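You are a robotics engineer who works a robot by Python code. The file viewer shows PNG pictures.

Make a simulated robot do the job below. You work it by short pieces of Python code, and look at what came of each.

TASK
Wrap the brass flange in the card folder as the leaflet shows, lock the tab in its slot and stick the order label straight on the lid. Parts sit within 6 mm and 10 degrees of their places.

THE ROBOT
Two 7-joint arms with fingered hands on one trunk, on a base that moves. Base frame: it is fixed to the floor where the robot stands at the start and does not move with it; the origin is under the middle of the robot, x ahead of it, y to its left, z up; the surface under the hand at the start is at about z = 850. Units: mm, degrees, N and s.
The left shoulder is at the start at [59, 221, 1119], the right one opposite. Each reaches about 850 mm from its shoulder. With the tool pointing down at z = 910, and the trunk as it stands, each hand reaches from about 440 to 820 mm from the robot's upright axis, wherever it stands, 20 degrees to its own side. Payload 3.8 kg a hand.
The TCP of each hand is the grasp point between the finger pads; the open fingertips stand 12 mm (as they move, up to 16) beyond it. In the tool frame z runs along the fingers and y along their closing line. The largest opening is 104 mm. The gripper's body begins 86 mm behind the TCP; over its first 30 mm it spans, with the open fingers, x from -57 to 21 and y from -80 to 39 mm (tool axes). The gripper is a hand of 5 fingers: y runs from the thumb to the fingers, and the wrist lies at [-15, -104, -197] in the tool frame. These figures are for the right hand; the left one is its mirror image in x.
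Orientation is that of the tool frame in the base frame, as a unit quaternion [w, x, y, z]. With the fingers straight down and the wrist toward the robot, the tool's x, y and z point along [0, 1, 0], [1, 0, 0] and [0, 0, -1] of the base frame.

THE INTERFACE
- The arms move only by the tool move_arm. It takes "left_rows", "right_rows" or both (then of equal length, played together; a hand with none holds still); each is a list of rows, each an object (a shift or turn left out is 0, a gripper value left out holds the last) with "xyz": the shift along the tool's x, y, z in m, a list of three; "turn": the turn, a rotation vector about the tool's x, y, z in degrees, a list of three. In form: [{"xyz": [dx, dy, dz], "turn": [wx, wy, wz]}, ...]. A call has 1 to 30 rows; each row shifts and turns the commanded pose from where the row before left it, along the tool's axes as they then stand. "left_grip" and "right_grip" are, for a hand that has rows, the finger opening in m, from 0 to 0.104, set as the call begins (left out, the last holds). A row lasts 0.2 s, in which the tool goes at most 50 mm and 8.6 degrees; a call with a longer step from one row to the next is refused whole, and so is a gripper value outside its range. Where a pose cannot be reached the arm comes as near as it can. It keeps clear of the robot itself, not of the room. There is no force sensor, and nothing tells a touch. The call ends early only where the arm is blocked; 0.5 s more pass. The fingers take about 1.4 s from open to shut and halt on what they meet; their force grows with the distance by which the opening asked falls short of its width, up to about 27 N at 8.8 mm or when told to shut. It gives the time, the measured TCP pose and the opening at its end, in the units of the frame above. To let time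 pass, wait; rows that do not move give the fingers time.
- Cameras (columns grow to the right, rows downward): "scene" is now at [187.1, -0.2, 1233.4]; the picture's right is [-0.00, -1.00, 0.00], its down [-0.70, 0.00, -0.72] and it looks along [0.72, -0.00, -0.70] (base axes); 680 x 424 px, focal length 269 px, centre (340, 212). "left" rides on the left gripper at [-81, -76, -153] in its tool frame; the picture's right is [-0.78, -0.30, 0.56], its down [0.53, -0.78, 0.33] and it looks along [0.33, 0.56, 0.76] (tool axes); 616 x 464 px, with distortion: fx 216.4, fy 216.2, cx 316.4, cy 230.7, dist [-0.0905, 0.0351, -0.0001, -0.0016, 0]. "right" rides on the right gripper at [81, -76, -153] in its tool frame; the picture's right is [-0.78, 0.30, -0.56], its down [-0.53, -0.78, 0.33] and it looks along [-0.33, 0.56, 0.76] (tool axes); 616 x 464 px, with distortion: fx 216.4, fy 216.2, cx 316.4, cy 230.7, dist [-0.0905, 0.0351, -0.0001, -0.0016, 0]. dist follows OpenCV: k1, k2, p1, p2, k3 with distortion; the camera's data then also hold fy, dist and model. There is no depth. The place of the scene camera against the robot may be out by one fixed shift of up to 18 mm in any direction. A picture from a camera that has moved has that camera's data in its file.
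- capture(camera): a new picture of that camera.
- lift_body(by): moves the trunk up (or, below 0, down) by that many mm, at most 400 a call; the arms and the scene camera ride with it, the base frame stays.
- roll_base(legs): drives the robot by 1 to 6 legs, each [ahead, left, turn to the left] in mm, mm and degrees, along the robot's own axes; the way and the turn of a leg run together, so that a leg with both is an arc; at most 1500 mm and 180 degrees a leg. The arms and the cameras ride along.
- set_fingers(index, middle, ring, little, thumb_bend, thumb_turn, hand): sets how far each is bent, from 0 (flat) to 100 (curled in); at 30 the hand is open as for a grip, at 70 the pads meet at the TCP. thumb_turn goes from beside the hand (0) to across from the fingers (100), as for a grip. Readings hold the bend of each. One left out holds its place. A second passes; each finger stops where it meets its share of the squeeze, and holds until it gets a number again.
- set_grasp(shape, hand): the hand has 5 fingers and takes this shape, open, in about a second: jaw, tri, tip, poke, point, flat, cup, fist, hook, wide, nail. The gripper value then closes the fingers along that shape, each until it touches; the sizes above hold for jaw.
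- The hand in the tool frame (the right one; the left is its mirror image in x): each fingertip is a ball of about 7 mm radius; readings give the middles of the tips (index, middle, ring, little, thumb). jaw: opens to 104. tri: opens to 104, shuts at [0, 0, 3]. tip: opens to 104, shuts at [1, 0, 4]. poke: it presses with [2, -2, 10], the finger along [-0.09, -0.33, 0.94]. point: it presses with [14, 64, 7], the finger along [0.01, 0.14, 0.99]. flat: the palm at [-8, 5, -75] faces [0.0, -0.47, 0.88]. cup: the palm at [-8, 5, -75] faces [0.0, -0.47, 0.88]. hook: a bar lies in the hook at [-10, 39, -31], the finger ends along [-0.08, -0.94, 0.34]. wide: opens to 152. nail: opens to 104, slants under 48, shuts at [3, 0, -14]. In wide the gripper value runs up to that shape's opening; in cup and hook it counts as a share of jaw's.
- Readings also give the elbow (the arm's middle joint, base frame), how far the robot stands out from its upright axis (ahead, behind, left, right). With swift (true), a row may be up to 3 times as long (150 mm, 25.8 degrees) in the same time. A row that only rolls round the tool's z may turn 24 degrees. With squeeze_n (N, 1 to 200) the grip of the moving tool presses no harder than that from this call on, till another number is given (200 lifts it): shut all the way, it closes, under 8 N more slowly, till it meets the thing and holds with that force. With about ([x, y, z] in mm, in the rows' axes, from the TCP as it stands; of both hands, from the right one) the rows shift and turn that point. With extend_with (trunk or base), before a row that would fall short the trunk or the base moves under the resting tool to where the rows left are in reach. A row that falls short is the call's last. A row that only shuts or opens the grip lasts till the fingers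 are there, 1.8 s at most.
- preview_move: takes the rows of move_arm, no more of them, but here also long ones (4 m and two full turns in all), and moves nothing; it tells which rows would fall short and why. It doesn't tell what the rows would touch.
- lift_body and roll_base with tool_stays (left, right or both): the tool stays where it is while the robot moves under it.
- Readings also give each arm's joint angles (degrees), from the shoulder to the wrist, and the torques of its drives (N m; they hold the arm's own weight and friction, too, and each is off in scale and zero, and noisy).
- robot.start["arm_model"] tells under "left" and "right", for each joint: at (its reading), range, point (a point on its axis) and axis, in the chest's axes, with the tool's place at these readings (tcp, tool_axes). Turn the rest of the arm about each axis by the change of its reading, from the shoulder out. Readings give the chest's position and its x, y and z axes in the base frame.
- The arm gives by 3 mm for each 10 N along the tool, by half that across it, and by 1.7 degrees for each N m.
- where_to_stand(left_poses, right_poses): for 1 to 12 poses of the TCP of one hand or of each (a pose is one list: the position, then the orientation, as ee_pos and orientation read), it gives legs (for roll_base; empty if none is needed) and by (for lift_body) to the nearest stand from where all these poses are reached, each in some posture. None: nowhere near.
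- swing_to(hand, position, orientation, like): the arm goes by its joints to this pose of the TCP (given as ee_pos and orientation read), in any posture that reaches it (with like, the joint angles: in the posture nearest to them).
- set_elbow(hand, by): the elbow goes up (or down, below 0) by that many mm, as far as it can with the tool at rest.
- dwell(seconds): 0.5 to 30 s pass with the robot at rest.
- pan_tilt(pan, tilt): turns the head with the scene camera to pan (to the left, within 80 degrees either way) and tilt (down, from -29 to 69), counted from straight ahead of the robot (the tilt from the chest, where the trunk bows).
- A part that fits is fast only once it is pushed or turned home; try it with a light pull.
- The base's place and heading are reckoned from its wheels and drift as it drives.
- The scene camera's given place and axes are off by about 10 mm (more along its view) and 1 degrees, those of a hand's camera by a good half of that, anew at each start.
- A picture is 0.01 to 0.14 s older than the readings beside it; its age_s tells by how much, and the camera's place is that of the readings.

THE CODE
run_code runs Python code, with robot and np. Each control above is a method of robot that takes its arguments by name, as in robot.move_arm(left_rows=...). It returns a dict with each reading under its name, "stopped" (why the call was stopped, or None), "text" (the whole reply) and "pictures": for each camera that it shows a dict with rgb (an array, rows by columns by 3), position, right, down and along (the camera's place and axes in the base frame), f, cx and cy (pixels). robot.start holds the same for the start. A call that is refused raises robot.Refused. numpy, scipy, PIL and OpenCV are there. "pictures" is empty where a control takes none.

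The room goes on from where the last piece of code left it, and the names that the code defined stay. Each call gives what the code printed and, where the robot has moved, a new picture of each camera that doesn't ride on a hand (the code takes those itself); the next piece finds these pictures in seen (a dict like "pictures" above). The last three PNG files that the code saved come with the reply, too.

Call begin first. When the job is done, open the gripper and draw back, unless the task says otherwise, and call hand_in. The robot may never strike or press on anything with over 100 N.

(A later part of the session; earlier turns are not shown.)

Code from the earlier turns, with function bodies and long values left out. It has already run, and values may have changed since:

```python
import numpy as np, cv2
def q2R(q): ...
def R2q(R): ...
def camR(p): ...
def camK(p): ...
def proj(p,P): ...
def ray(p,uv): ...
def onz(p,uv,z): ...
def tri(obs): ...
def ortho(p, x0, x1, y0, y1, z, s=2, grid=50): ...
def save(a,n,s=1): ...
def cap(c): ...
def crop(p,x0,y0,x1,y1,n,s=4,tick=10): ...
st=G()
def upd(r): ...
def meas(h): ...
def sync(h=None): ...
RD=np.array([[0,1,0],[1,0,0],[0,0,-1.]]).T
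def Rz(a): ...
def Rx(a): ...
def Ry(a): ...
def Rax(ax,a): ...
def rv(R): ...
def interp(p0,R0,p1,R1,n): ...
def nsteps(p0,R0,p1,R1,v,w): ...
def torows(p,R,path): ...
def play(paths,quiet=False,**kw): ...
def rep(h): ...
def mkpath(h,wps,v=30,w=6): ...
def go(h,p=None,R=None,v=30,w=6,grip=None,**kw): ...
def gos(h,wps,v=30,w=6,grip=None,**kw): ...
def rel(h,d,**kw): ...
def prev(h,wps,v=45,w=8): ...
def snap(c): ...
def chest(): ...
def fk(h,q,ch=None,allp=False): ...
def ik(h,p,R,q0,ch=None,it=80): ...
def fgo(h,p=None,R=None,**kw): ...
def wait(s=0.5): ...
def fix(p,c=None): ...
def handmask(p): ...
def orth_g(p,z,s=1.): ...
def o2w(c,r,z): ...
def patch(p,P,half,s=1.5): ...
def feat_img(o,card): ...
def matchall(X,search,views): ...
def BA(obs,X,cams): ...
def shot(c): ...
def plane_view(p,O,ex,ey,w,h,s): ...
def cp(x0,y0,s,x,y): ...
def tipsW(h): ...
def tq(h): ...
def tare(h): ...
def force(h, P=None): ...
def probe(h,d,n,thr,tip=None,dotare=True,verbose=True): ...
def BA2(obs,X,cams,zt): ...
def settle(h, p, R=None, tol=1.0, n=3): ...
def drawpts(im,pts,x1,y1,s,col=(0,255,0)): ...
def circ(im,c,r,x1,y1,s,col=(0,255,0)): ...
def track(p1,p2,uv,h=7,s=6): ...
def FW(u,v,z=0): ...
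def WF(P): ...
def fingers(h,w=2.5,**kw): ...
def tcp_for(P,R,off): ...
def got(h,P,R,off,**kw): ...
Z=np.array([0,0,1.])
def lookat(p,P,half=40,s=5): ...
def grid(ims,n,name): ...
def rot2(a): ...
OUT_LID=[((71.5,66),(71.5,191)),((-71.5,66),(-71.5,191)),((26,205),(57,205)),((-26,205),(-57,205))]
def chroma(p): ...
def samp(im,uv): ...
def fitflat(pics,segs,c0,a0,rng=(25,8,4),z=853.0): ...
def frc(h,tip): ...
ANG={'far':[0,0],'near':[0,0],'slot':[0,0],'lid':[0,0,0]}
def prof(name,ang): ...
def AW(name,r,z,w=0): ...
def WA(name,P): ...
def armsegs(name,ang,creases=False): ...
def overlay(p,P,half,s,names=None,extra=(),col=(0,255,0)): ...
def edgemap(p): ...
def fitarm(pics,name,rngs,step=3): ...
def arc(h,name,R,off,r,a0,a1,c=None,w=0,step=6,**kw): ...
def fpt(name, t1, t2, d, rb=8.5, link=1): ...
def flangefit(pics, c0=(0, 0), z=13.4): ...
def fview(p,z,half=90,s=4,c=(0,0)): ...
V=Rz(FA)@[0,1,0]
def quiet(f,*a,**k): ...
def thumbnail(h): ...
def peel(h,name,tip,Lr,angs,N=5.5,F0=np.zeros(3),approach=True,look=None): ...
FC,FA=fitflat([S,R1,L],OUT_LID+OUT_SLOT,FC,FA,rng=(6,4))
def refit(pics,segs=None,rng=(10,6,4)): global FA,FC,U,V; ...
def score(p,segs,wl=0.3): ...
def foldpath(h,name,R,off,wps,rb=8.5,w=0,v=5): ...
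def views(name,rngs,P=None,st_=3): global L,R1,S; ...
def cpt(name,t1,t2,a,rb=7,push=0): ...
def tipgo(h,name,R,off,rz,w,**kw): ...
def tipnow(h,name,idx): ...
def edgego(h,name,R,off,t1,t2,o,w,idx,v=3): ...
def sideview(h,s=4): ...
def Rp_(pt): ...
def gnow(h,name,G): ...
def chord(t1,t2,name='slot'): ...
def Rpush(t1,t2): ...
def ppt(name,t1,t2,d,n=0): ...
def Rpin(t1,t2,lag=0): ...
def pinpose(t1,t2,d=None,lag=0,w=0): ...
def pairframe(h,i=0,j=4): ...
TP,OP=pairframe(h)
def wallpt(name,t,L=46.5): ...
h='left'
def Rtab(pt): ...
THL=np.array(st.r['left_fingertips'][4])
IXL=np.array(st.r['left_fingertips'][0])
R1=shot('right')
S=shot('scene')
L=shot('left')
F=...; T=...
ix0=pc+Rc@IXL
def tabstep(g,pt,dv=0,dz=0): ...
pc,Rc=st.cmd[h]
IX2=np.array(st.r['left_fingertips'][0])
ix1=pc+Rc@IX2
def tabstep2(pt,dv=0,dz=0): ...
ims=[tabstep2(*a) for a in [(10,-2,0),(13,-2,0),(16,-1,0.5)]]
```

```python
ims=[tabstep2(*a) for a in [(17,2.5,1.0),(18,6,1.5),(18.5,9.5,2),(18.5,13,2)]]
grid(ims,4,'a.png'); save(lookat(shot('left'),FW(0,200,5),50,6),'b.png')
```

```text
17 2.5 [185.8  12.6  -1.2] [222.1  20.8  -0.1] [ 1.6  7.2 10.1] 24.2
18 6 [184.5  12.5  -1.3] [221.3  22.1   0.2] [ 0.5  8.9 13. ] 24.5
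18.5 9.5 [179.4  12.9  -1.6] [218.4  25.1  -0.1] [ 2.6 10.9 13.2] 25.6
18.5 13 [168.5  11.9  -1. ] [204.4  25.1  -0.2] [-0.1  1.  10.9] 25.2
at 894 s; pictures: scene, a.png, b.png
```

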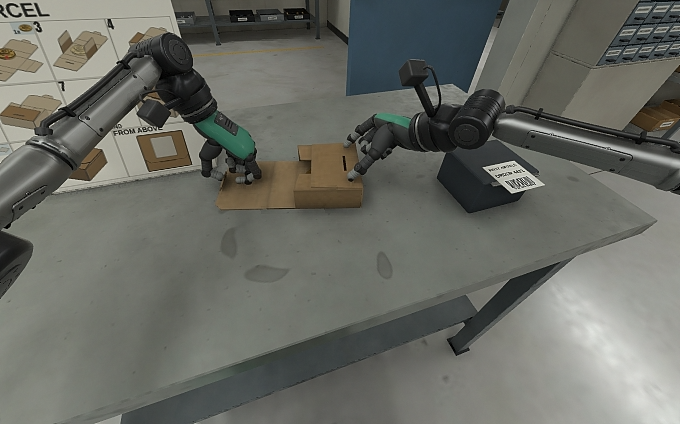

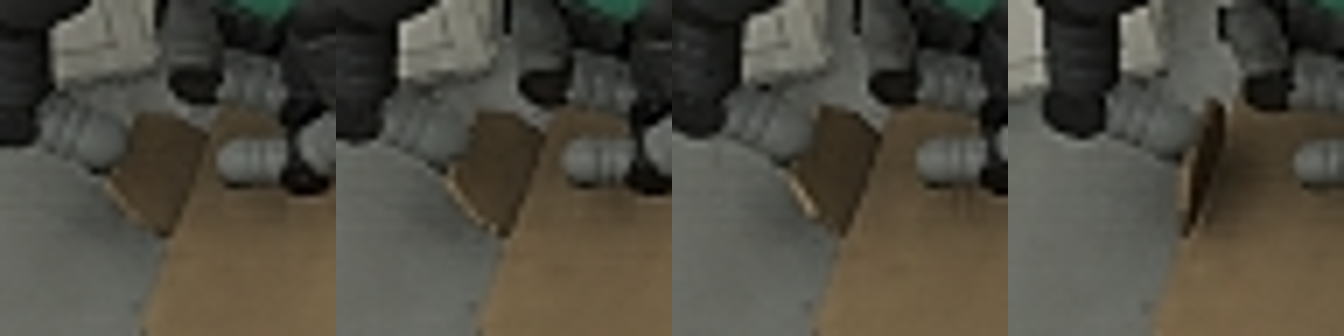

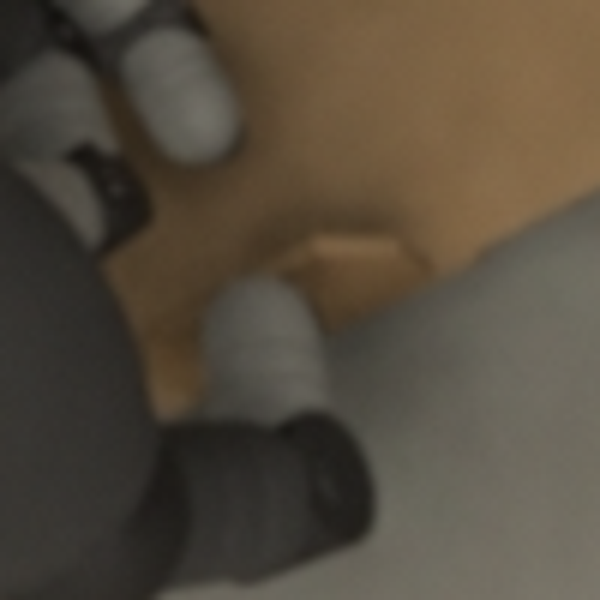

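```python
R1=shot('right'); S=shot('scene'); L=shot('left'); refit([S,R1,L],OUT_LID,(8,6,4)); fitarm([S,L,R1],'lid',[(0,0),(0,0),(80,135)],3)
print(tipnow(h,'lid',[4]))
ims=[overlay(S,FW(0,205,10),30,8,['lid']),overlay(L,FW(0,205,0),60,4,['lid'])]
grid(ims,2,'a.png')
```

```text
folder [ 591.1 -109.6] -10.12 n 67 med 0.49
lid [0.0, 0.0, 116.0] score 27.19 profile [ 61.8   1.6 110.8   1.6 204.8   1.6 196.   19.6]
[206.4  25.1   2.8]
at 894 s; pictures: a.png
```

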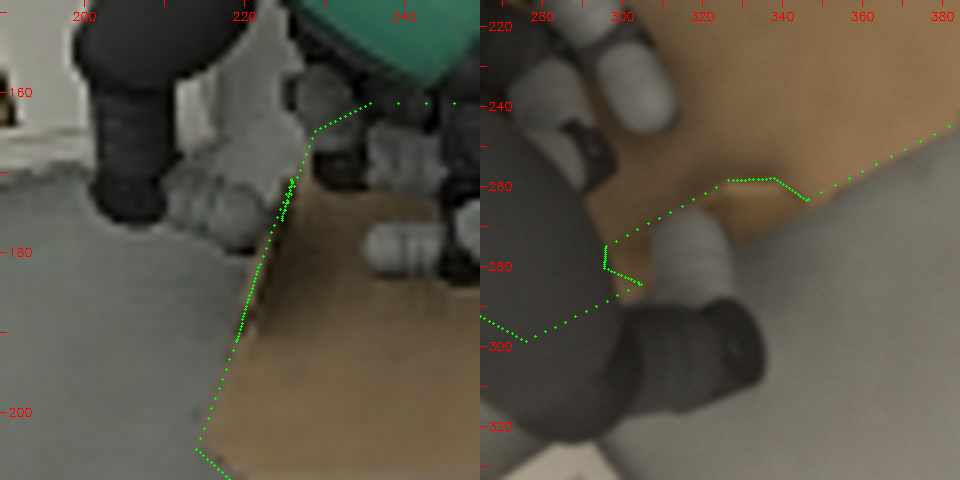

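```python
rel(h,[0,0,7],v=3,quiet=True)   # unload the index, thumb sinks back by tilting
pc,Rc=st.cmd[h]; TH2=np.array(st.r['left_fingertips'][4])
print(tipnow(h,'lid',[4]),tipnow(h,'lid',[0]))
R1=shot('right'); S=shot('scene'); L=shot('left'); fitarm([S,L,R1],'lid',[(0,0),(0,0),(55,125)],3)
ims=[overlay(S,FW(0,205,10),30,8,['lid']),overlay(L,FW(0,205,0),60,4,['lid'])]
got(h,AW('lid',226,42,2),Rtab(0),TH2,v=5,w=3,quiet=True)
R1=shot('right'); S=shot('scene'); L=shot('left'); fitarm([S,L,R1],'lid',[(0,0),(0,0),(55,110)],3)
ims+=[overlay(S,FW(0,205,10),30,8,['lid']),overlay(L,FW(0,205,0),60,4,['lid'])]
grid(ims,2,'a.png')
```

```text
[205.2  26.1   3.7] [166.7  10.8   0.5]
lid [0.0, 0.0, 107.2] score 27.58 profile [ 61.8   1.6 110.8   1.6 204.8   1.6 198.9  20.7]
lid [0.0, 0.0, 74.6] score 29.73 profile [ 61.8   1.6 110.8   1.6 204.8   1.6 210.1  20.9]
at 897 s; pictures: scene, a.png
```

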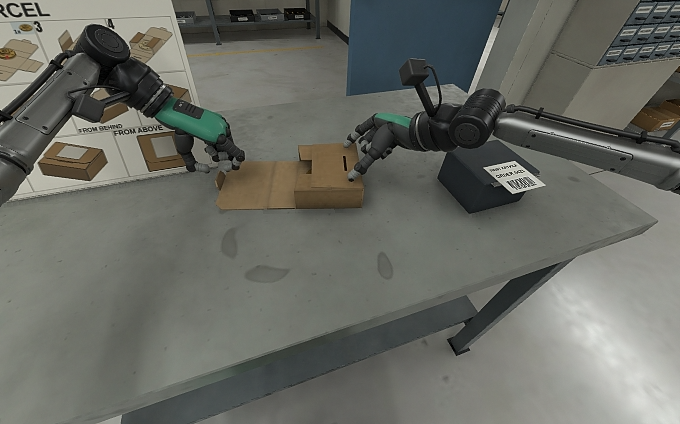

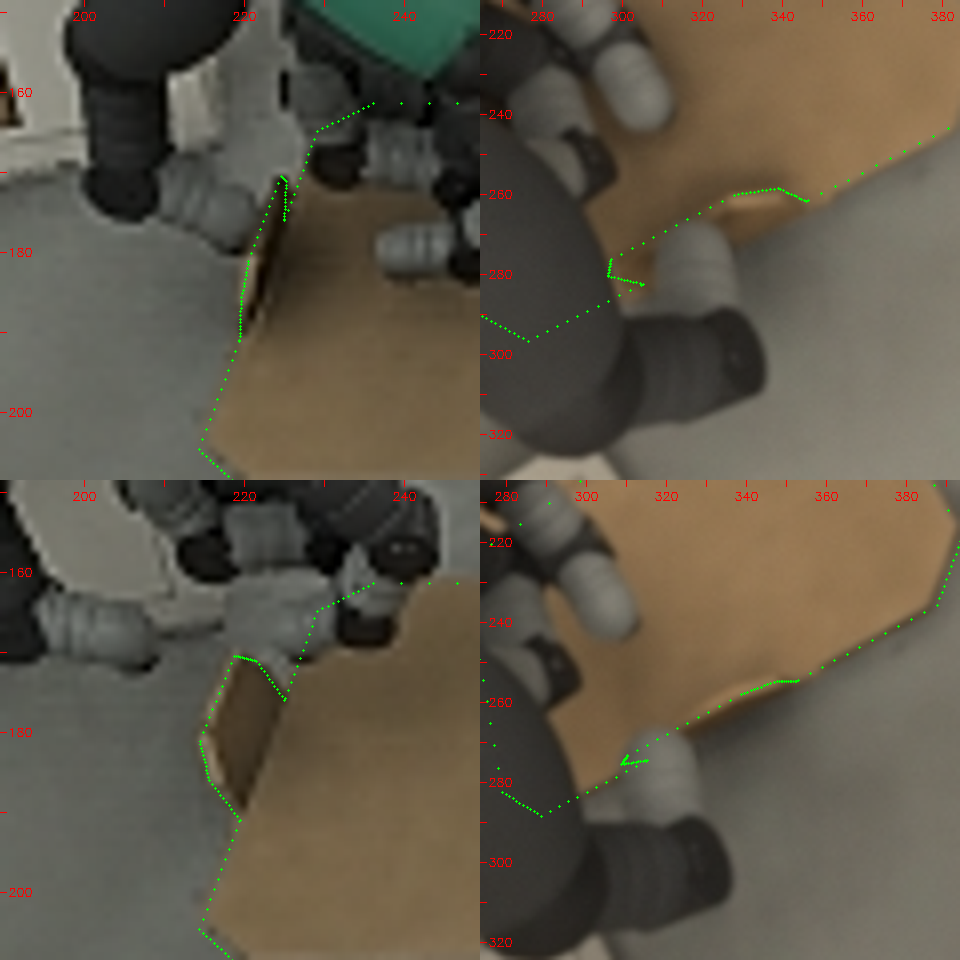

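```python
got(h,AW('lid',224,24,1),Rtab(10),TH2,v=5,w=3,quiet=True); tare(h)
for rz in [(216,22),(210,22.5),(205,23),(201,23),(199,22.5)]:
    got(h,AW('lid',*rz,1),Rtab(10),TH2,v=2,quiet=True); print(rz,tipnow(h,'lid',[4]),force(h,tipsW(h)[4]))
R1=shot('right'); S=shot('scene'); L=shot('left'); fitarm([S,L,R1],'lid',[(0,0),(0,0),(90,140)],3)
ims=[overlay(S,FW(0,205,10),30,8,['lid']),overlay(L,FW(0,205,0),60,4,['lid'])]
wait(2)
got(h,AW('lid',222,25,1),Rtab(10),TH2,v=2,quiet=True)
got(h,AW('lid',226,45,2),Rtab(0),TH2,v=5,w=3,quiet=True)
R1=shot('right'); S=shot('scene'); L=shot('left'); refit([S,R1,L],OUT_LID,(6,4)); fitarm([S,L,R1],'lid',[(0,0),(0,0),(55,110)],3)
ims+=[overlay(S,FW(0,205,10),30,8,['lid']),overlay(L,FW(0,205,0),60,4,['lid'])]
grid(ims,2,'a.png')
```

```text
(216, 22) [217.3  21.9   0.5] [-0.8  1.6  1.8]
(210, 22.5) [210.7  21.5  -0.1] [-0.   1.9  1.7]
(205, 23) [208.   21.1   1.1] [-0.1  2.8  1.8]
(201, 23) [203.1  24.6   1.5] [0.4 4.2 1.7]
(199, 22.5) [200.9  23.5   1.4] [0.1 4.1 1.9]
lid [0.0, 0.0, 125.2] score 27.26 profile [ 61.8   1.6 110.8   1.6 204.8   1.6 193.3  17.9]
folder [ 591.7 -110.3] -10.07 n 70 med 0.23
lid [0.0, 0.0, 85.8] score 30.18 profile [ 61.8   1.6 110.8   1.6 204.8   1.6 206.3  21.5]
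at 910 s; pictures: scene, a.png
```

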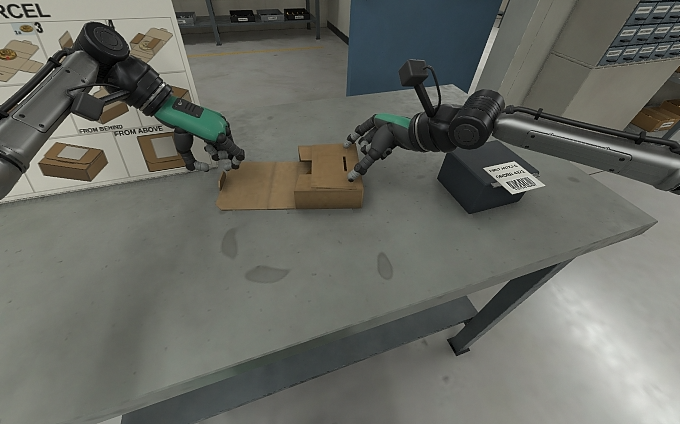

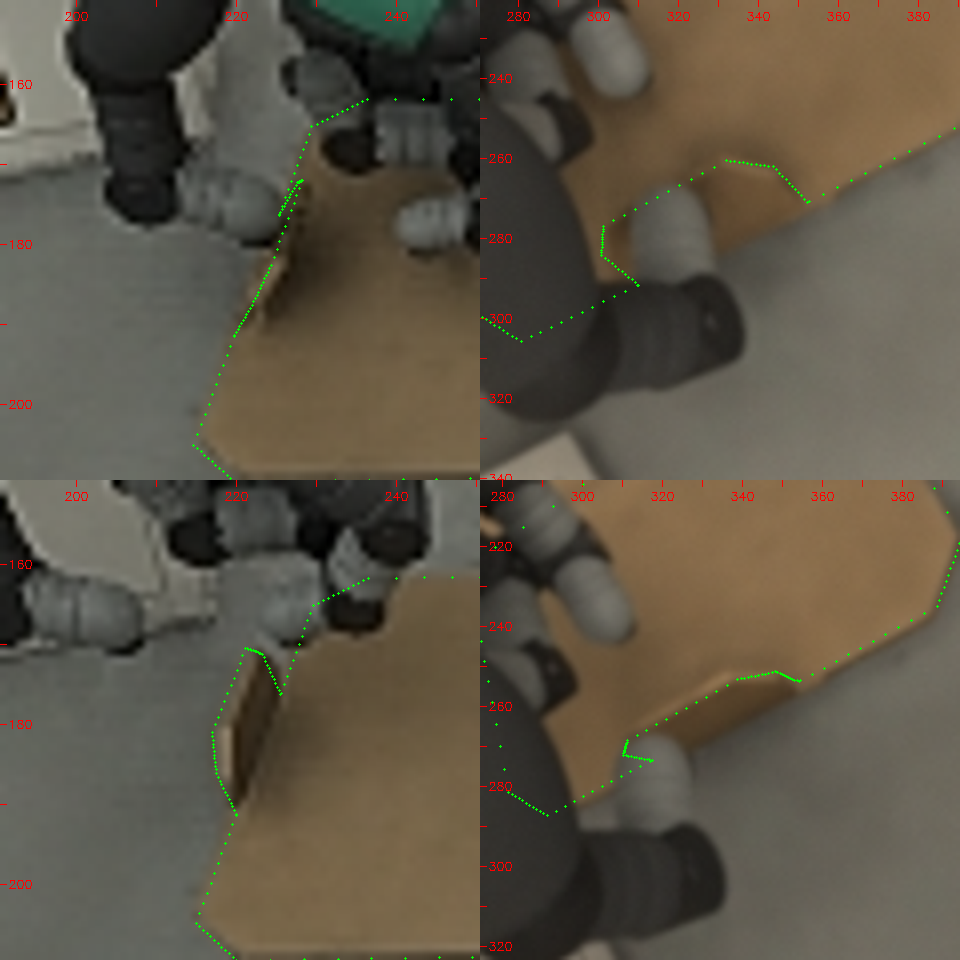

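```python
def holdslot(R=None,d=9):
    R=Rz(FA)@Rx(43)@RD@TP if R is None else R
    tipgo('right','slot',R,OP,fpt('slot',68,88,d,18),0,v=6); tare('right')
    for t1,rb in [(68,9),(70,7),(74,6),(79,5.5),(84,4.5),(89,3.5),(93,2.5)]:
        tipgo('right','slot',R,OP,fpt('slot',t1,min(88,180-t1),d,rb),0,v=3); F=force('right')
        print(t1,[WA('slot',t) for t in tipsW('right')[[0,4]]],F)
        if F[2]>17: break
print([WA('slot',t) for t in tipsW('right')[[0,4]]])
rel('right',[0,0,6],v=2,quiet=True); rel('right',-V*10+Z*8,v=2,quiet=True); rel('right',-V*25+Z*6,v=3,quiet=True)
R1=shot('right'); S=shot('scene'); L=shot('left'); refit([S,R1,L],OUT_LID,(6,4)); fitarm([S,R1],'slot',[(50,90),(78,105)],3)
holdslot()
R1=shot('right'); S=shot('scene'); L=shot('left'); refit([S,R1,L],OUT_LID,(6,4)); fitarm([S,R1],'slot',[(70,96),(78,105)],3)
print([WA('slot',t) for t in tipsW('right')[[0,4]]])
grid([overlay(S,FW(0,-20,40),60,4,['slot']),overlay(R1,FW(0,-20,40),120,2,['slot'])],2,'a.png')
```

```text
[array([39.4, 58.1, 51.6]), array([ 40.5,  58.1, -48.1])]
folder [ 591.  -109.8] -10.02 n 66 med 0.24
slot [67.6, 93.8] score 16.69 profile [61.8  1.6 79.5 44.6 -6.2 73.4]
68 [array([76.6, 57.5, 50.2]), array([ 75.3,  55.7, -50. ])] [ 0.9 -1.2  2.7]
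70 [array([73.4, 57.7, 51.1]), array([ 72.9,  56.5, -49.2])] [ 0.3 -1.8  4.4]
74 [array([70.6, 58.3, 50.6]), array([ 70.4,  57.3, -49.7])] [ 1.  -0.7  5.2]
79 [array([65.5, 57.3, 52.3]), array([ 64.5,  55.7, -47.7])] [ 2.2 -0.4  4.9]
84 [array([59.9, 59.3, 51.5]), array([ 60.1,  57.8, -50. ])] [-0.2 -1.7  7. ]
89 [array([55.5, 58.3, 50.7]), array([ 55.8,  57. , -50.8])] [ 0.5 -3.3  9.7]
93 [array([53.3, 57.4, 50.9]), array([ 53.2,  56.5, -51.3])] [-3.  -4.2 11.8]
folder [ 591.6 -110.4] -10.28 n 67 med 0.86
slot [88.4, 90.8] score 13.73 profile [ 61.8   1.6  63.1  48.1 -27.3  49.3]
[array([52.6, 57.4, 50.4]), array([ 53. ,  56.5, -51.8])]
at 922 s; pictures: scene, a.png
```

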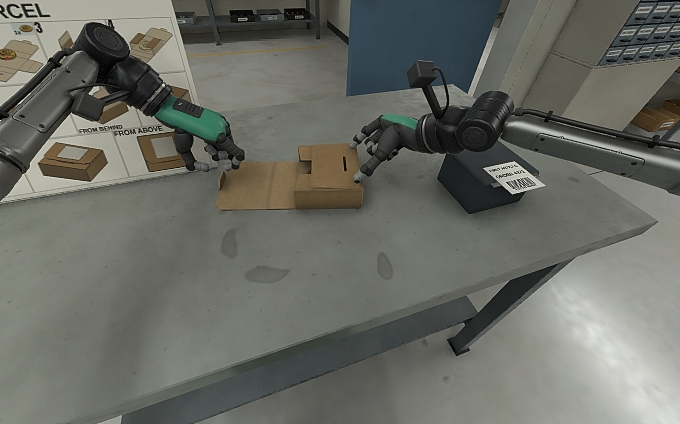

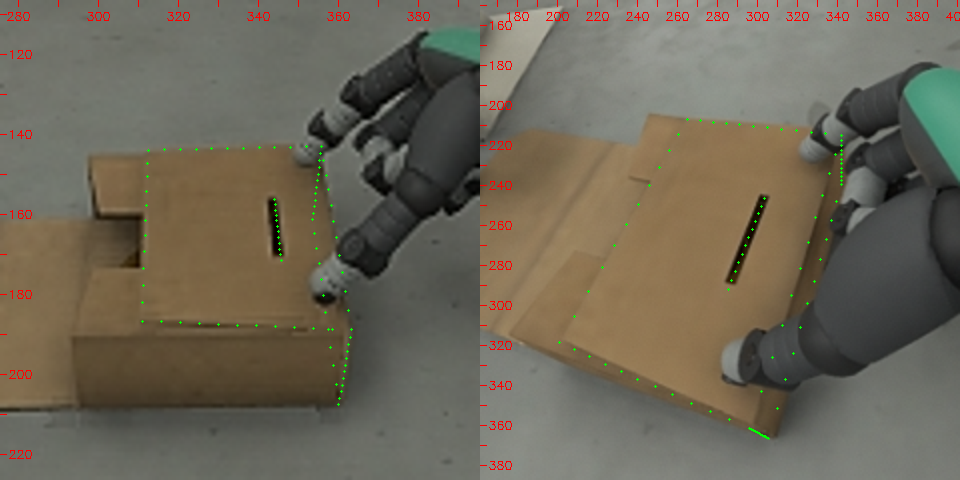

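```python
h='left'
rel(h,[0,0,25],quiet=True,v=12)
THL=thumbnail(h)
RnL=Rz(FA-88)@Ry(-10)@RD
tipgo(h,'lid',RnL,THL,(219,45),44,v=12); tipgo(h,'lid',RnL,THL,(219,14),44,v=8); tare(h)
for i in range(9):
    rel(h,[0,0,-1.3],quiet=True); T=tipsW(h); F=force(h,T[4])
    if F[2]>2.0: break
print(WA('lid',T[4]),F)
if F[2]>3.5: rel(h,[0,0,.8],quiet=True)
peel(h,'lid',4,143,[1,2.5,4,6,8,10],N=5.5)
S=shot('scene'); L=shot('left')
grid([overlay(S,FW(0,180,20),60,4,['lid']),overlay(L,FW(0,180,10),120,2,['lid'])],2,'a.png')
```

```text
left [97.0, 100.0, 100.0, 100.0, 40.0, 100.0] [[-4.9, -10.6, -52.8], [9.9, -7.0, -56.8], [24.0, -9.0, -61.8], [36.3, -9.0, -67.2], [-0.8, -30.2, -14.6]]
[218.2  10.   44.9] [0.2 0.7 2. ]
[215.2   9.9  43.9] [ 0.4 -0.1  0.9]
[213.4   9.6  44.7] [0.9 0.3 1. ]
[210.8   9.2  43.9] [0.7 0.3 1.4]
[209.3  10.6  43.6] [0.2 0.3 1.3]
[208.5   9.6  44.7] [0.7 0.6 1.9]
[207.4   9.5  45.2] [0.5 1.2 2.1]
[205.6  10.6  44.1] [0.3 0.6 1.9]
[203.3  10.9  43.4] [0.5 1.5 3.6]
[202.8  10.5  42.6] [0.9 1.7 4.3]
[200.3  10.   44.9] [0.5 1.3 2.8]
[198.8  11.   44.1] [-0.   1.3  3.8]
[198.2  11.4  43.7] [0.7 1.4 2.7]
1 [195.8  14.4  44.5] [0.3 0.1 1.2] N 0.2 dl 0
lost
at 943 s; pictures: scene, a.png
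```

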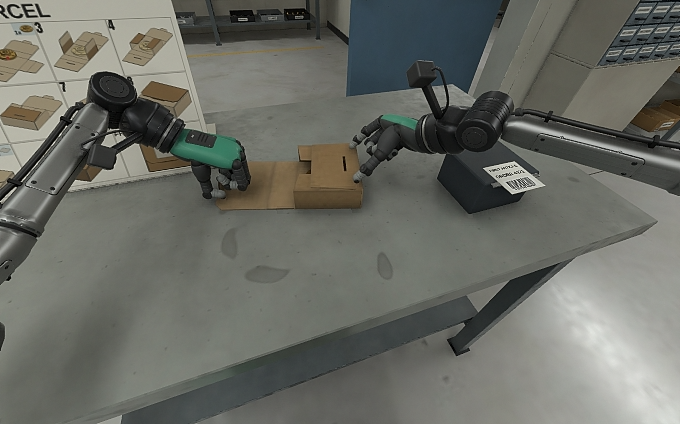

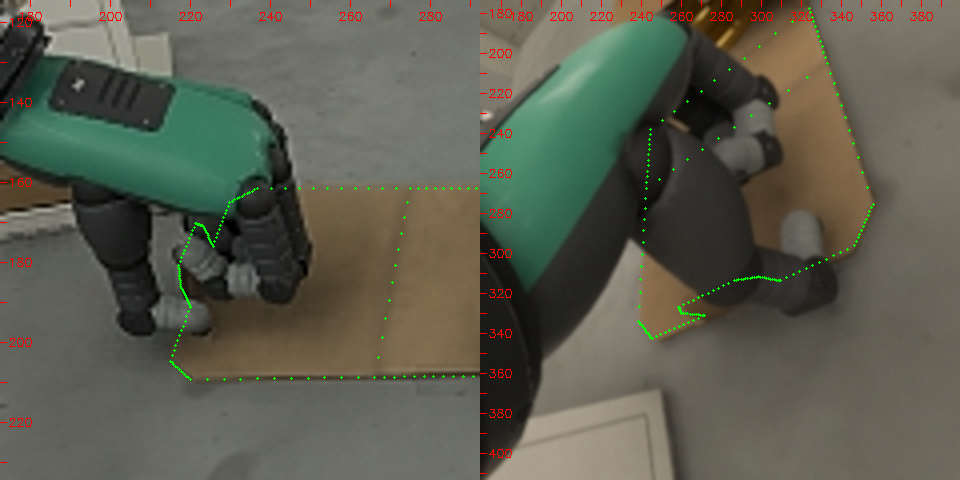

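```python
tipgo(h,'lid',RnL,THL,(197,17),47,v=4); tipgo(h,'lid',RnL,THL,(219,15),47,v=6); tipgo(h,'lid',RnL,THL,(219,12.5),47,v=3); tare(h)
for i in range(9):
    rel(h,[0,0,-1.2],quiet=True); T=tipsW(h); F=force(h,T[4]); print(WA('lid',T[4]),F,meas(h)[0]-st.cmd[h][0])
    if F[2]>3.5: break
S=shot('scene'); L=shot('left')
grid([overlay(S,FW(0,200,20),40,6,['lid']),overlay(L,FW(-30,200,10),80,3,['lid'])],2,'a.png')
```

```text
[217.7  12.7  45.9] [ 0.2 -0.1 -0.2] [ 0.8 -1.   0.6]
[217.6  12.8  46. ] [ 0.5 -0.3 -0.5] [ 0.7 -1.1  1.9]
[217.7   9.9  47.1] [ 0.5 -0.8 -0.8] [-0.4 -0.8  0.2]
[217.3   8.3  47.5] [ 0.2 -0.4 -1.1] [-0.8 -1.1 -0.2]
[217.6   7.9  47.2] [0.3 0.1 0.2] [-0.5 -0.9  0.6]
[217.4   8.3  46.8] [-0.1 -0.   1.4] [-0.1 -1.1  2.2]
[216.5   8.4  47.7] [-0.8  0.4  4.3] [-0.  -0.9  3.3]
at 949 s; pictures: scene, a.png
```

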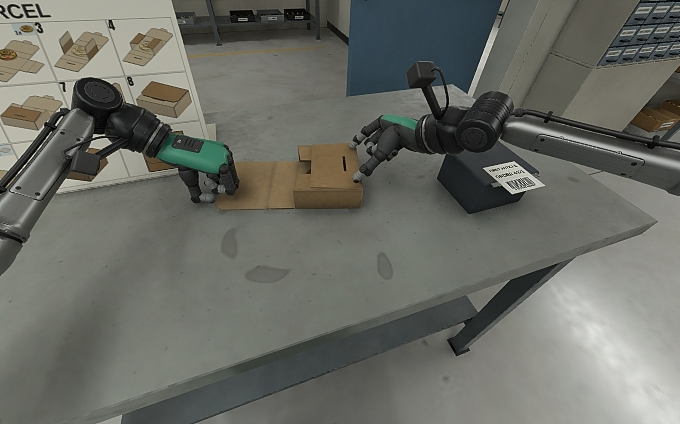

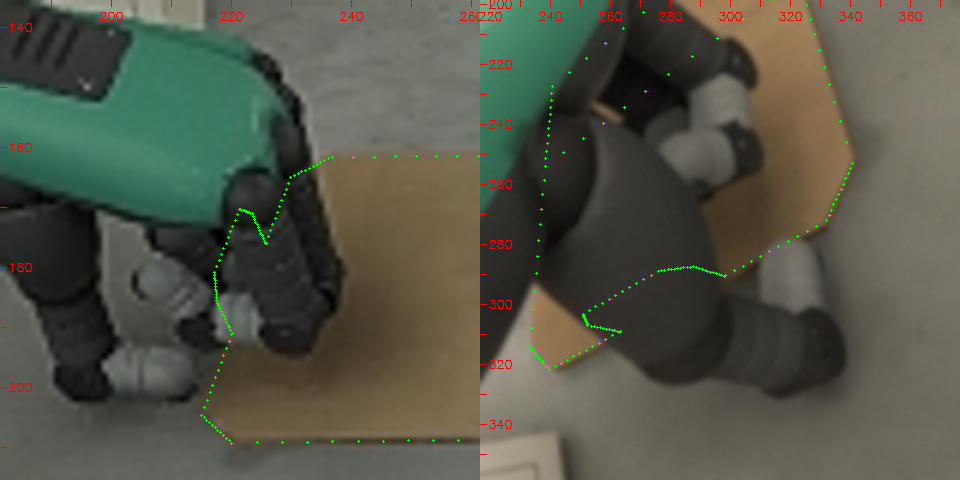

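```python
rel(h,[0,0,.5],quiet=True)
peel(h,'lid',4,143,[1,2.5,4,6,8,10,12,14],N=5.5)
S=shot('scene'); L=shot('left')
grid([overlay(S,FW(0,180,20),60,4,['lid']),overlay(L,FW(0,180,10),120,2,['lid'])],2,'a.png')
```

```text
[215.    8.6  47.2] [0.8 1.5 4. ]
[214.6   8.4  49.4] [0.5 1.8 4. ]
[214.3   8.8  47.7] [1.5 3.4 4.3]
[214.    8.   48.3] [1.8 5.9 4.9]
1 [212.9   8.   47.8] [ 2.5  5.5 -1.2] N 5.8 dl 0
2.5 [213.   11.6  45.8] [ 2.9  4.9 -1. ] N 5.3 dl -0.1
4 [213.3  14.5  47.5] [ 2.   4.1 -1.6] N 4.3 dl -0.0
6 [213.5  17.7  47.2] [ 2.7  5.6 -1.3] N 5.8 dl 0.4
8 [211.   25.2  47.1] [ 1.9  4.  -1.3] N 4.1 dl 0.3
10 [212.4  29.2  48.1] [ 2.   6.4 -0.9] N 6.4 dl 0.8
12 [211.4  33.1  46.9] [ 1.8  5.2 -0.8] N 5.2 dl 0.5
14 [210.2  37.7  46.6] [ 2.1  6.4 -0.7] N 6.3 dl 0.6
at 958 s; pictures: scene, a.png
```

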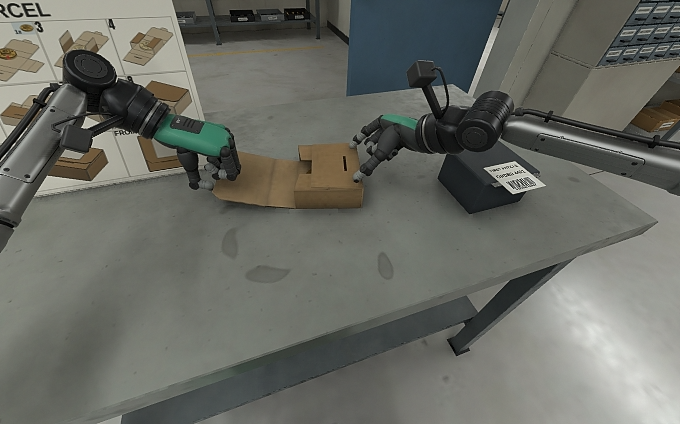

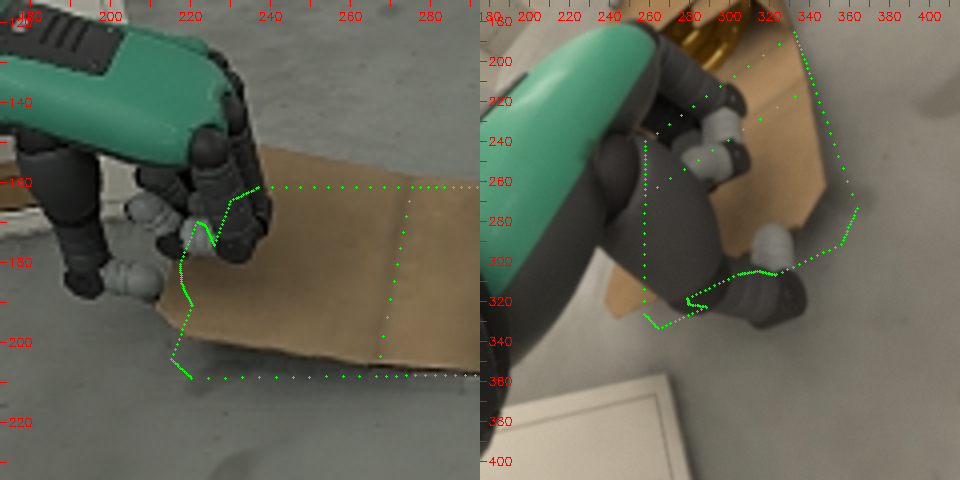

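```python
peel(h,'lid',4,143,[16,18,20,22,24,26,28,30,32,34,36,38],N=5.3,approach=False)
S=shot('scene'); L=shot('left'); R1=shot('right'); fitarm([S,L,R1],'lid',[(0,45),(0,30),(86,86)],3)
ims=[overlay(S,FW(0,160,50),60,4,['lid']),overlay(L,FW(0,160,50),120,2,['lid'])]
rel(h,V*8,v=2,quiet=True); rel(h,V*30,v=6,quiet=True)
S=shot('scene'); L=shot('left'); R1=shot('right'); fitarm([S,L,R1],'lid',[(0,30),(0,20),(86,86)],3)
ims+=[overlay(S,FW(0,160,50),60,4,['lid']),overlay(L,FW(0,160,50),120,2,['lid'])]
grid(ims,2,'a.png')
```

```text
16 [210.1  44.   47.1] [ 1.8  6.6 -0.2] N 6.5 dl 0.3
18 [206.7  48.3  46.8] [ 1.6  5.1 -0.6] N 4.9 dl -0.1
20 [207.1  52.4  46.8] [1.  5.9 0.2] N 5.7 dl 0.0
22 [203.5  58.8  47.4] [ 1.5  5.  -0.2] N 4.7 dl -0.1
24 [200.   63.1  46.7] [ 1.5  5.  -0.2] N 4.6 dl 0.1
26 [198.2  67.4  47.4] [1.5 5.3 0.6] N 5.2 dl 0.3
28 [196.5  71.3  47. ] [1.6 6.6 1.2] N 6.5 dl 0.4
30 [194.6  76.3  47.2] [1.3 5.5 0.5] N 5.1 dl -0.0
32 [190.8  81.3  46.2] [0.3 5.4 1.2] N 5.2 dl 0.0
34 [188.4  86.1  46.8] [0.6 4.7 0.8] N 4.4 dl 0.1
36 [185.9  88.3  45.6] [0.9 4.3 0.9] N 4.1 dl 0.4
38 [179.1  91.5  46.8] [-0.1 -0.5 -0.8] N -0.9 dl 0.8
lost
lid [3.8, 2.2, 86.0] score 28.94 profile [ 61.8   1.6 110.7   4.8 204.2  14.7 203.5  34.7]
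lid [4.2, 1.8, 86.0] score 28.5 profile [ 61.8   1.6 110.7   5.2 204.2  15.  203.5  35. ]
at 970 s; pictures: scene, a.png
```

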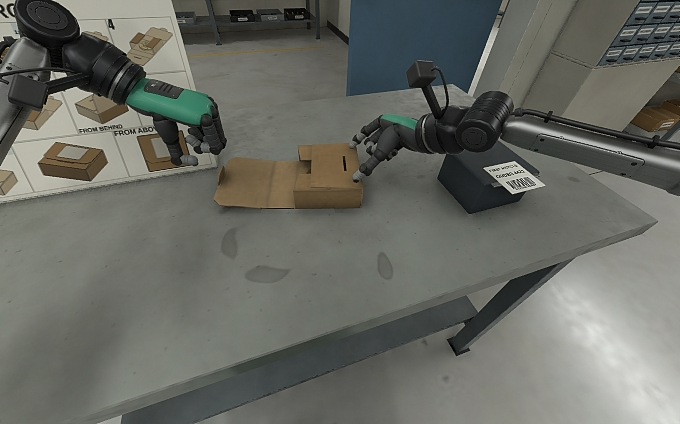

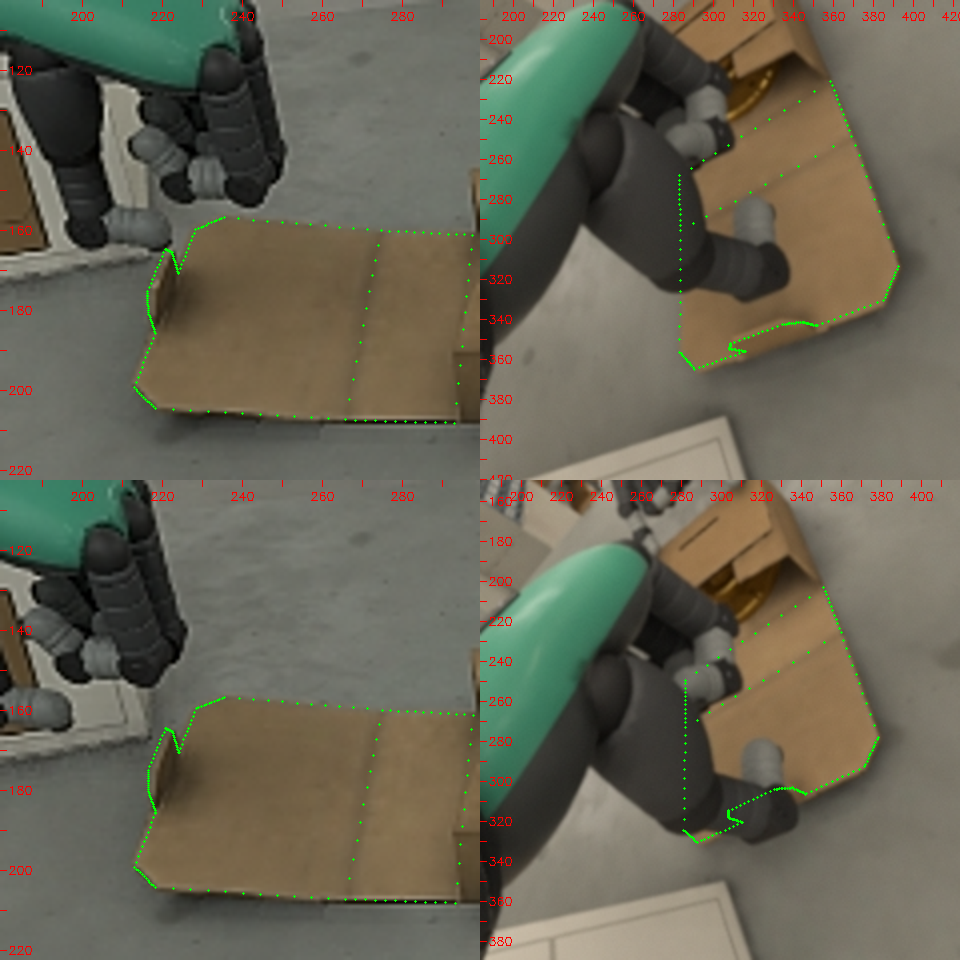

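```python
RnL2=Rz(FA-88)@Ry(-10)@Rx(20)@RD
print(prev(h,[(tcp_for(AW('lid',r,z,52),RnL2,THL),RnL2) for r,z in [(222,60),(220,9),(190,9),(150,95),(66,122)]])[:300])
tipgo(h,'lid',RnL2,THL,(224,60),52,v=12); tipgo(h,'lid',RnL2,THL,(222,14),52,v=8); tare(h)
for i in range(7):
    rel(h,[0,0,-1.2],quiet=True); T=tipsW(h); F=force(h,T[4])
    if F[2]>2.5 or WA('lid',T[4])[1]<8.0: break
print(WA('lid',T[4]),F)
for i in range(8):
    rel(h,-V*(6 if i==0 else 3.5),quiet=True,v=3); T=tipsW(h); F=force(h,T[4]); print(WA('lid',T[4]),F)
    if F@V>6: break
S=shot('scene'); L=shot('left')
grid([overlay(S,FW(0,190,20),40,6,['lid']),overlay(L,FW(-30,190,10),80,3,['lid'])],2,'a.png')
```

```text
every row is in reach
left fingertips at the last pose, as now bent (base frame): [[534.0, -48.0, 1010.0], [545.0, -51.0, 1019.0], [559.0, -48.0, 1029.0], [567.0, -49.0, 1037.0], [552.0, -37.0, 973.0]]
[220.3   6.9  52.4] [-0.1 -0.4  2. ]
[214.5   8.1  51.7] [0.6 0.7 3.2]
[213.1   6.9  50.6] [0.2 1.6 4. ]
[210.3   8.9  51.6] [-0.1  1.4  3.3]
[205.6   6.7  51.1] [-0.2  2.   3.3]
[202.7   7.8  51.3] [-0.5  1.2  3.5]
[196.6   8.4  52.8] [0.5 1.9 4.6]
[194.5   8.4  52.3] [0.3 2.1 4.8]
[191.4   7.1  52.8] [0.6 2.9 3.6]
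at 982 s; pictures: scene, a.png
```

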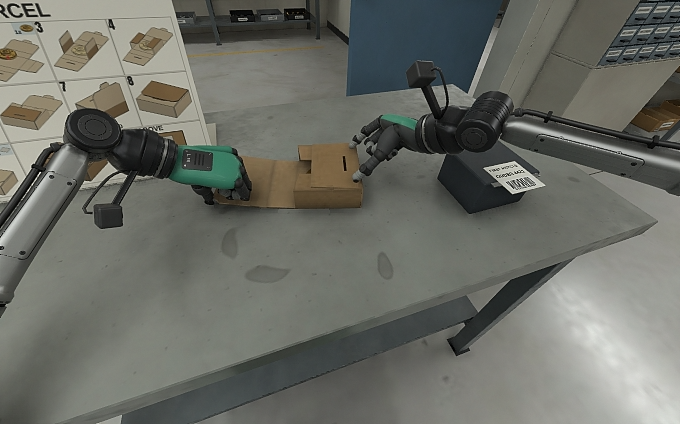

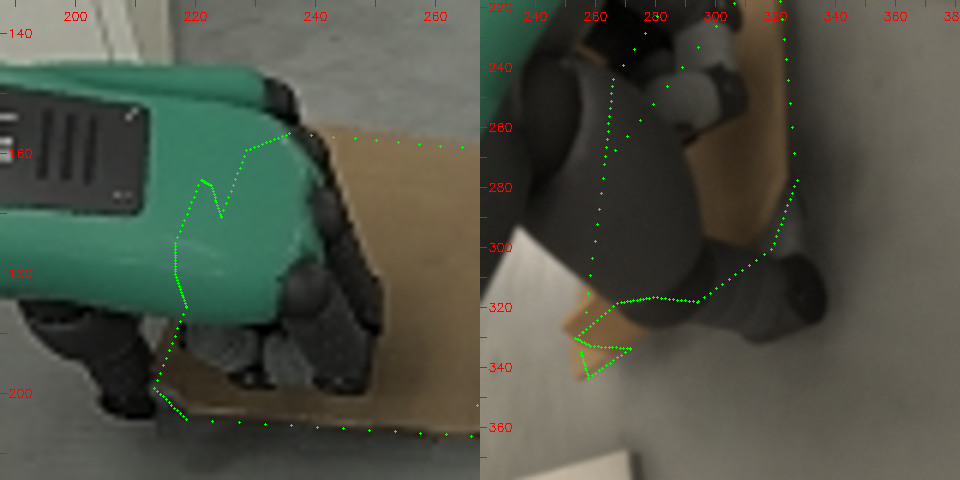

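```python
tare(h)
arc(h,'lid',RnL2,THL,(130,128),2.5,35,w=52); print(tipnow(h,'lid',[4]),force(h,tipsW(h)[4]))
arc(h,'lid',RnL2,THL,(128,125),35,60,w=52); print(tipnow(h,'lid',[4]),force(h,tipsW(h)[4]))
S=shot('scene'); L=shot('left'); R1=shot('right'); fitarm([S,L,R1],'lid',[(30,70),(5,40),(86,86)],3)
ims=[overlay(S,FW(0,110,80),60,4,['lid']),overlay(L,FW(0,110,100),120,2,['lid'])]
if ANG['lid'][0]>35:
    arc(h,'lid',RnL2,THL,(125,122),60,90,w=52); print(tipnow(h,'lid',[4]),force(h,tipsW(h)[4]))
    S=shot('scene'); L=shot('left'); R1=shot('right'); fitarm([S,L,R1],'lid',[(50,90),(15,55),(86,86)],3)
    ims+=[overlay(S,FW(0,80,80),60,4,['lid']),overlay(L,FW(0,80,100),120,2,['lid'])]
grid(ims,2,'a.png')
```

```text
[165.4  73.6  53. ] [-1.4 -2.3 -5.3]
[123.8 110.1  53.2] [-1.5 -2.1 -5. ]
lid [54.0, 16.6, 86.0] score 22.98 profile [ 61.8   1.6  90.6  41.2 121.8 129.9 103.5 137.8]
[ 61.7 123.7  53.5] [-2.6 -0.8 -4.7]
lid [83.0, 19.2, 86.0] score 23.11 profile [ 61.8   1.6  67.8  50.2  47.9 142.1  28.1 139.3]
at 989 s; pictures: scene, a.png
```

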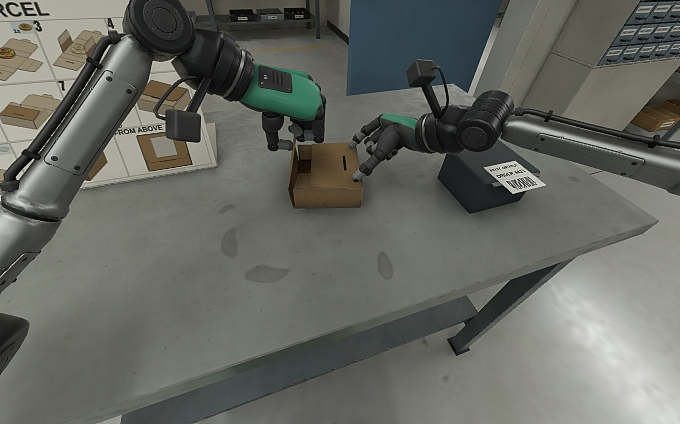

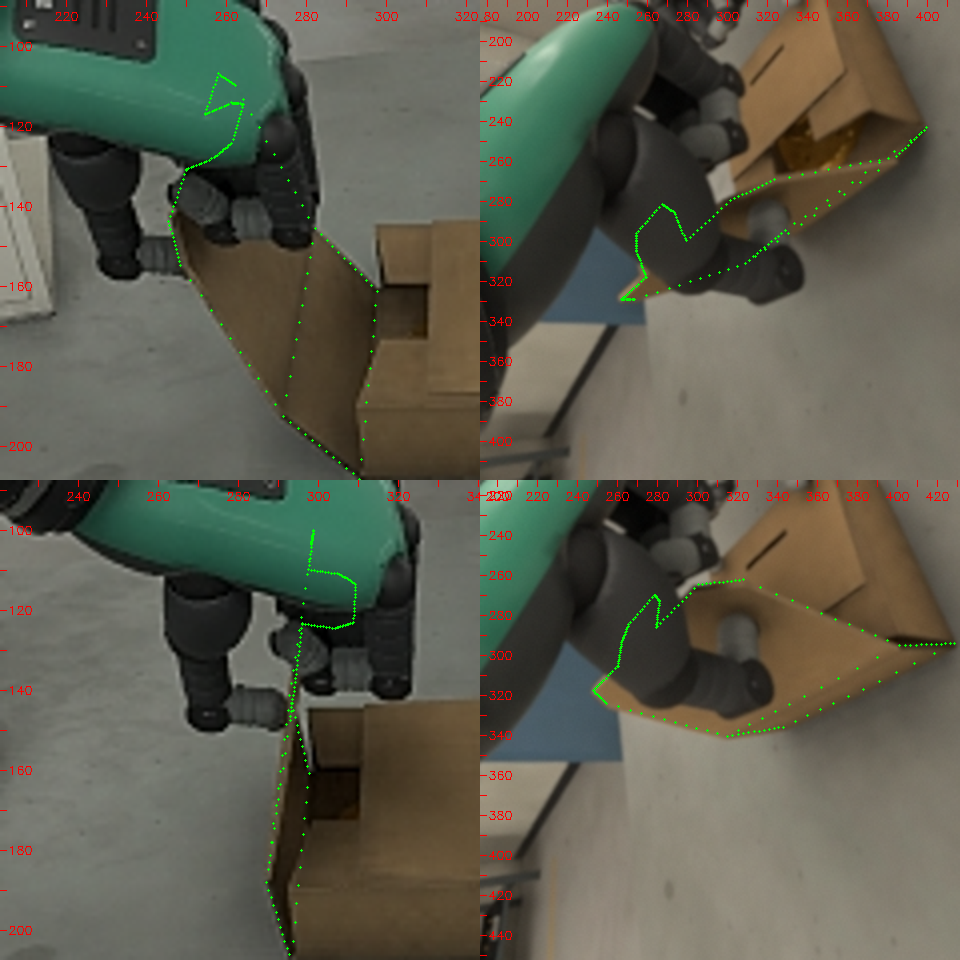

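```python
tare(h)
for b in [(89,24,75),(92,34,76),(92,48,77)]:
    foldpath(h,'lid',RnL2,THL,[b],w=52,v=5); print(b,tipnow(h,'lid',[4]),force(h,tipsW(h)[4]))
S=shot('scene'); L=shot('left'); R1=shot('right'); fitarm([S,L,R1],'lid',[(80,95),(30,65),(86,86)],3)
ims=[overlay(S,FW(0,50,80),60,4,['lid']),overlay(L,FW(0,50,100),120,2,['lid'])]
foldpath(h,'lid',RnL2,THL,[(85,35,77),(72,25,77),(60,16,77)],w=52,v=4)
rel(h,V*10,v=4,quiet=True)
S=shot('scene'); L=shot('left'); R1=shot('right'); fitarm([S,L,R1],'lid',[(45,80),(5,45),(86,86)],3)
ims+=[overlay(S,FW(0,80,80),60,4,['lid']),overlay(L,FW(0,80,100),120,2,['lid'])]
grid(ims,2,'a.png'); print(tipnow(h,'lid',[4]))
```

```text
(89, 24, 75) [ 39.6 121.4  52.7] [ 0.1  0.2 -0.1]
(92, 34, 76) [ 22.  118.5  52. ] [0.2 0.8 0.6]
(92, 48, 77) [  6.6 108.   51.1] [0.1 0.5 1.3]
lid [90.8, 51.8, 86.0] score 24.41 profile [ 61.8   1.6  61.1  50.6 -13.6 107.7 -26.8  92.7]
lid [57.4, 23.4, 86.0] score 24.67 profile [ 61.8   1.6  88.2  42.9 103.2 135.7  83.8 140.2]
[123.1 117.1  51.6]
at 1000 s; pictures: scene, a.png
```

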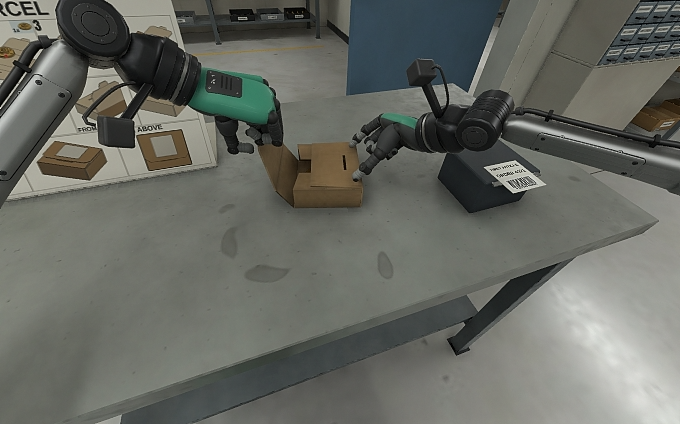

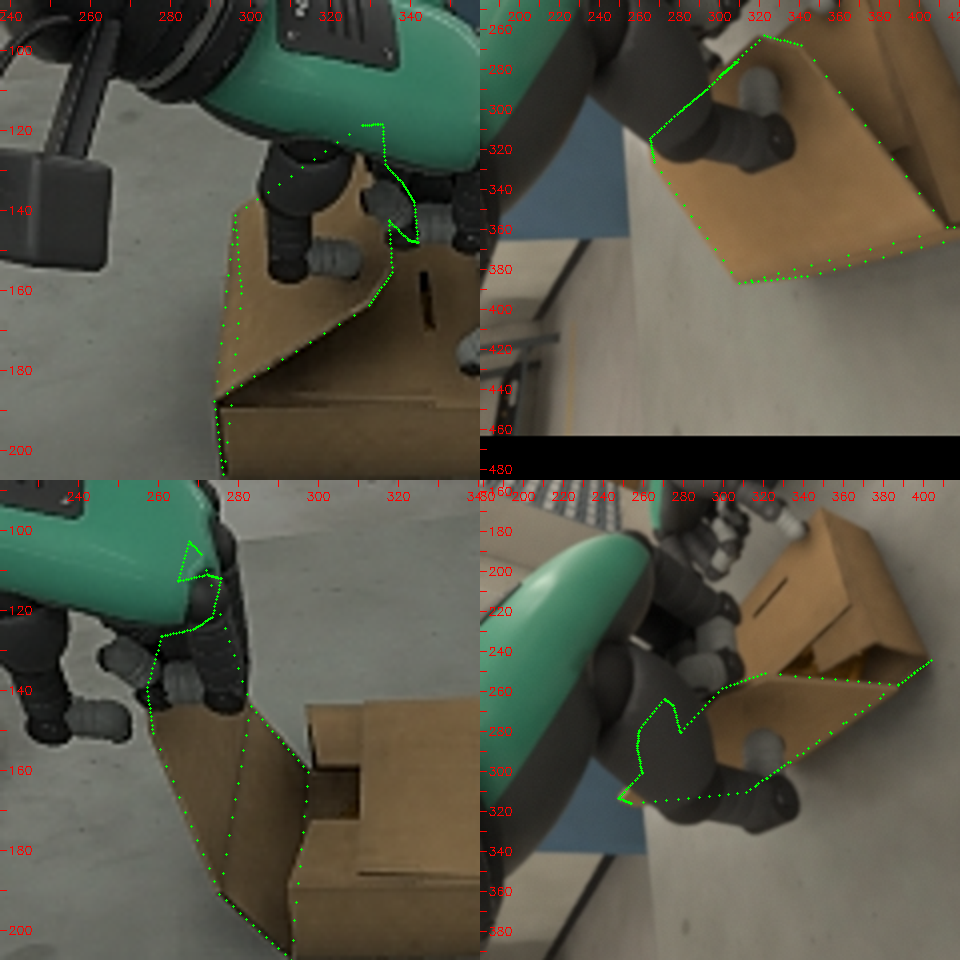

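```python
rel(h,Z*25,v=5,quiet=True); rel(h,Z*50,v=15,quiet=True)
upd(robot.set_grasp(shape='tri',hand=h)); go(h,grip=40,quiet=True); wait(1.5)
print(st.r['left_bend'],st.r['left_fingertips'])
S=shot('scene'); L=shot('left'); R1=shot('right'); fitarm([S,L,R1],'lid',[(45,80),(5,45),(86,86)],3)
def RpinL(t1,t2,lag=0): return Rz(FA-90)@Ry(t1+t2-90-lag)@RD
def pinposeL(t1,t2,d=83,lag=0,w=48): return AW('lid',*ppt('lid',t1,t2,d),w),RpinL(t1,t2,lag)
a=ANG['lid'][:2]
PATH=[(55,45),(45,65),(32,88),(20,110),(8,128)]
print(prev(h,[pinposeL(*a,d=125),pinposeL(*a)]+[pinposeL(*b) for b in PATH])[:500])
go(h,*pinposeL(*a,d=120),v=15)
S=shot('scene'); L=shot('left'); R1=shot('right'); fitarm([S,L,R1],'lid',[(45,80),(5,45),(70,100)],4)
grid([overlay(S,FW(0,80,100),60,4,['lid']),overlay(L,FW(0,80,120),120,2,['lid']),overlay(R1,FW(0,80,100),120,2,['lid'])],3,'a.png')
```

```text
[55.0, 55.0, 95.0, 96.0, 54.0, 100.0] [[-8.0, 26.9, 4.1], [8.8, 27.4, 3.4], [25.6, -6.8, -56.0], [37.0, -8.3, -61.4], [-0.2, -28.1, 4.2]]
lid [57.8, 22.2, 86.0] score 28.92 profile [ 61.8   1.6  87.9  43.1 104.2 135.6  84.8 140.5]
every row is in reach
left fingertips at the last pose, as now bent (base frame): [[543.0, -67.0, 893.0], [559.0, -70.0, 894.0], [572.0, -92.0, 959.0], [583.0, -97.0, 963.0], [557.0, -31.0, 933.0]]
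left at [ 563.9    5.2 1010.5] err [ 0.1  0.  -1. ] rot [ 0.1  0.  -0.1] gap 41.1 j [ 80  13 -39  64  91 -96 -56]
lid [57.4, 20.6, 72.0] score 28.27 profile [ 61.8   1.6  88.2  42.9 107.7 134.8  90.4 144.8]
at 1008 s; pictures: scene, a.png
```

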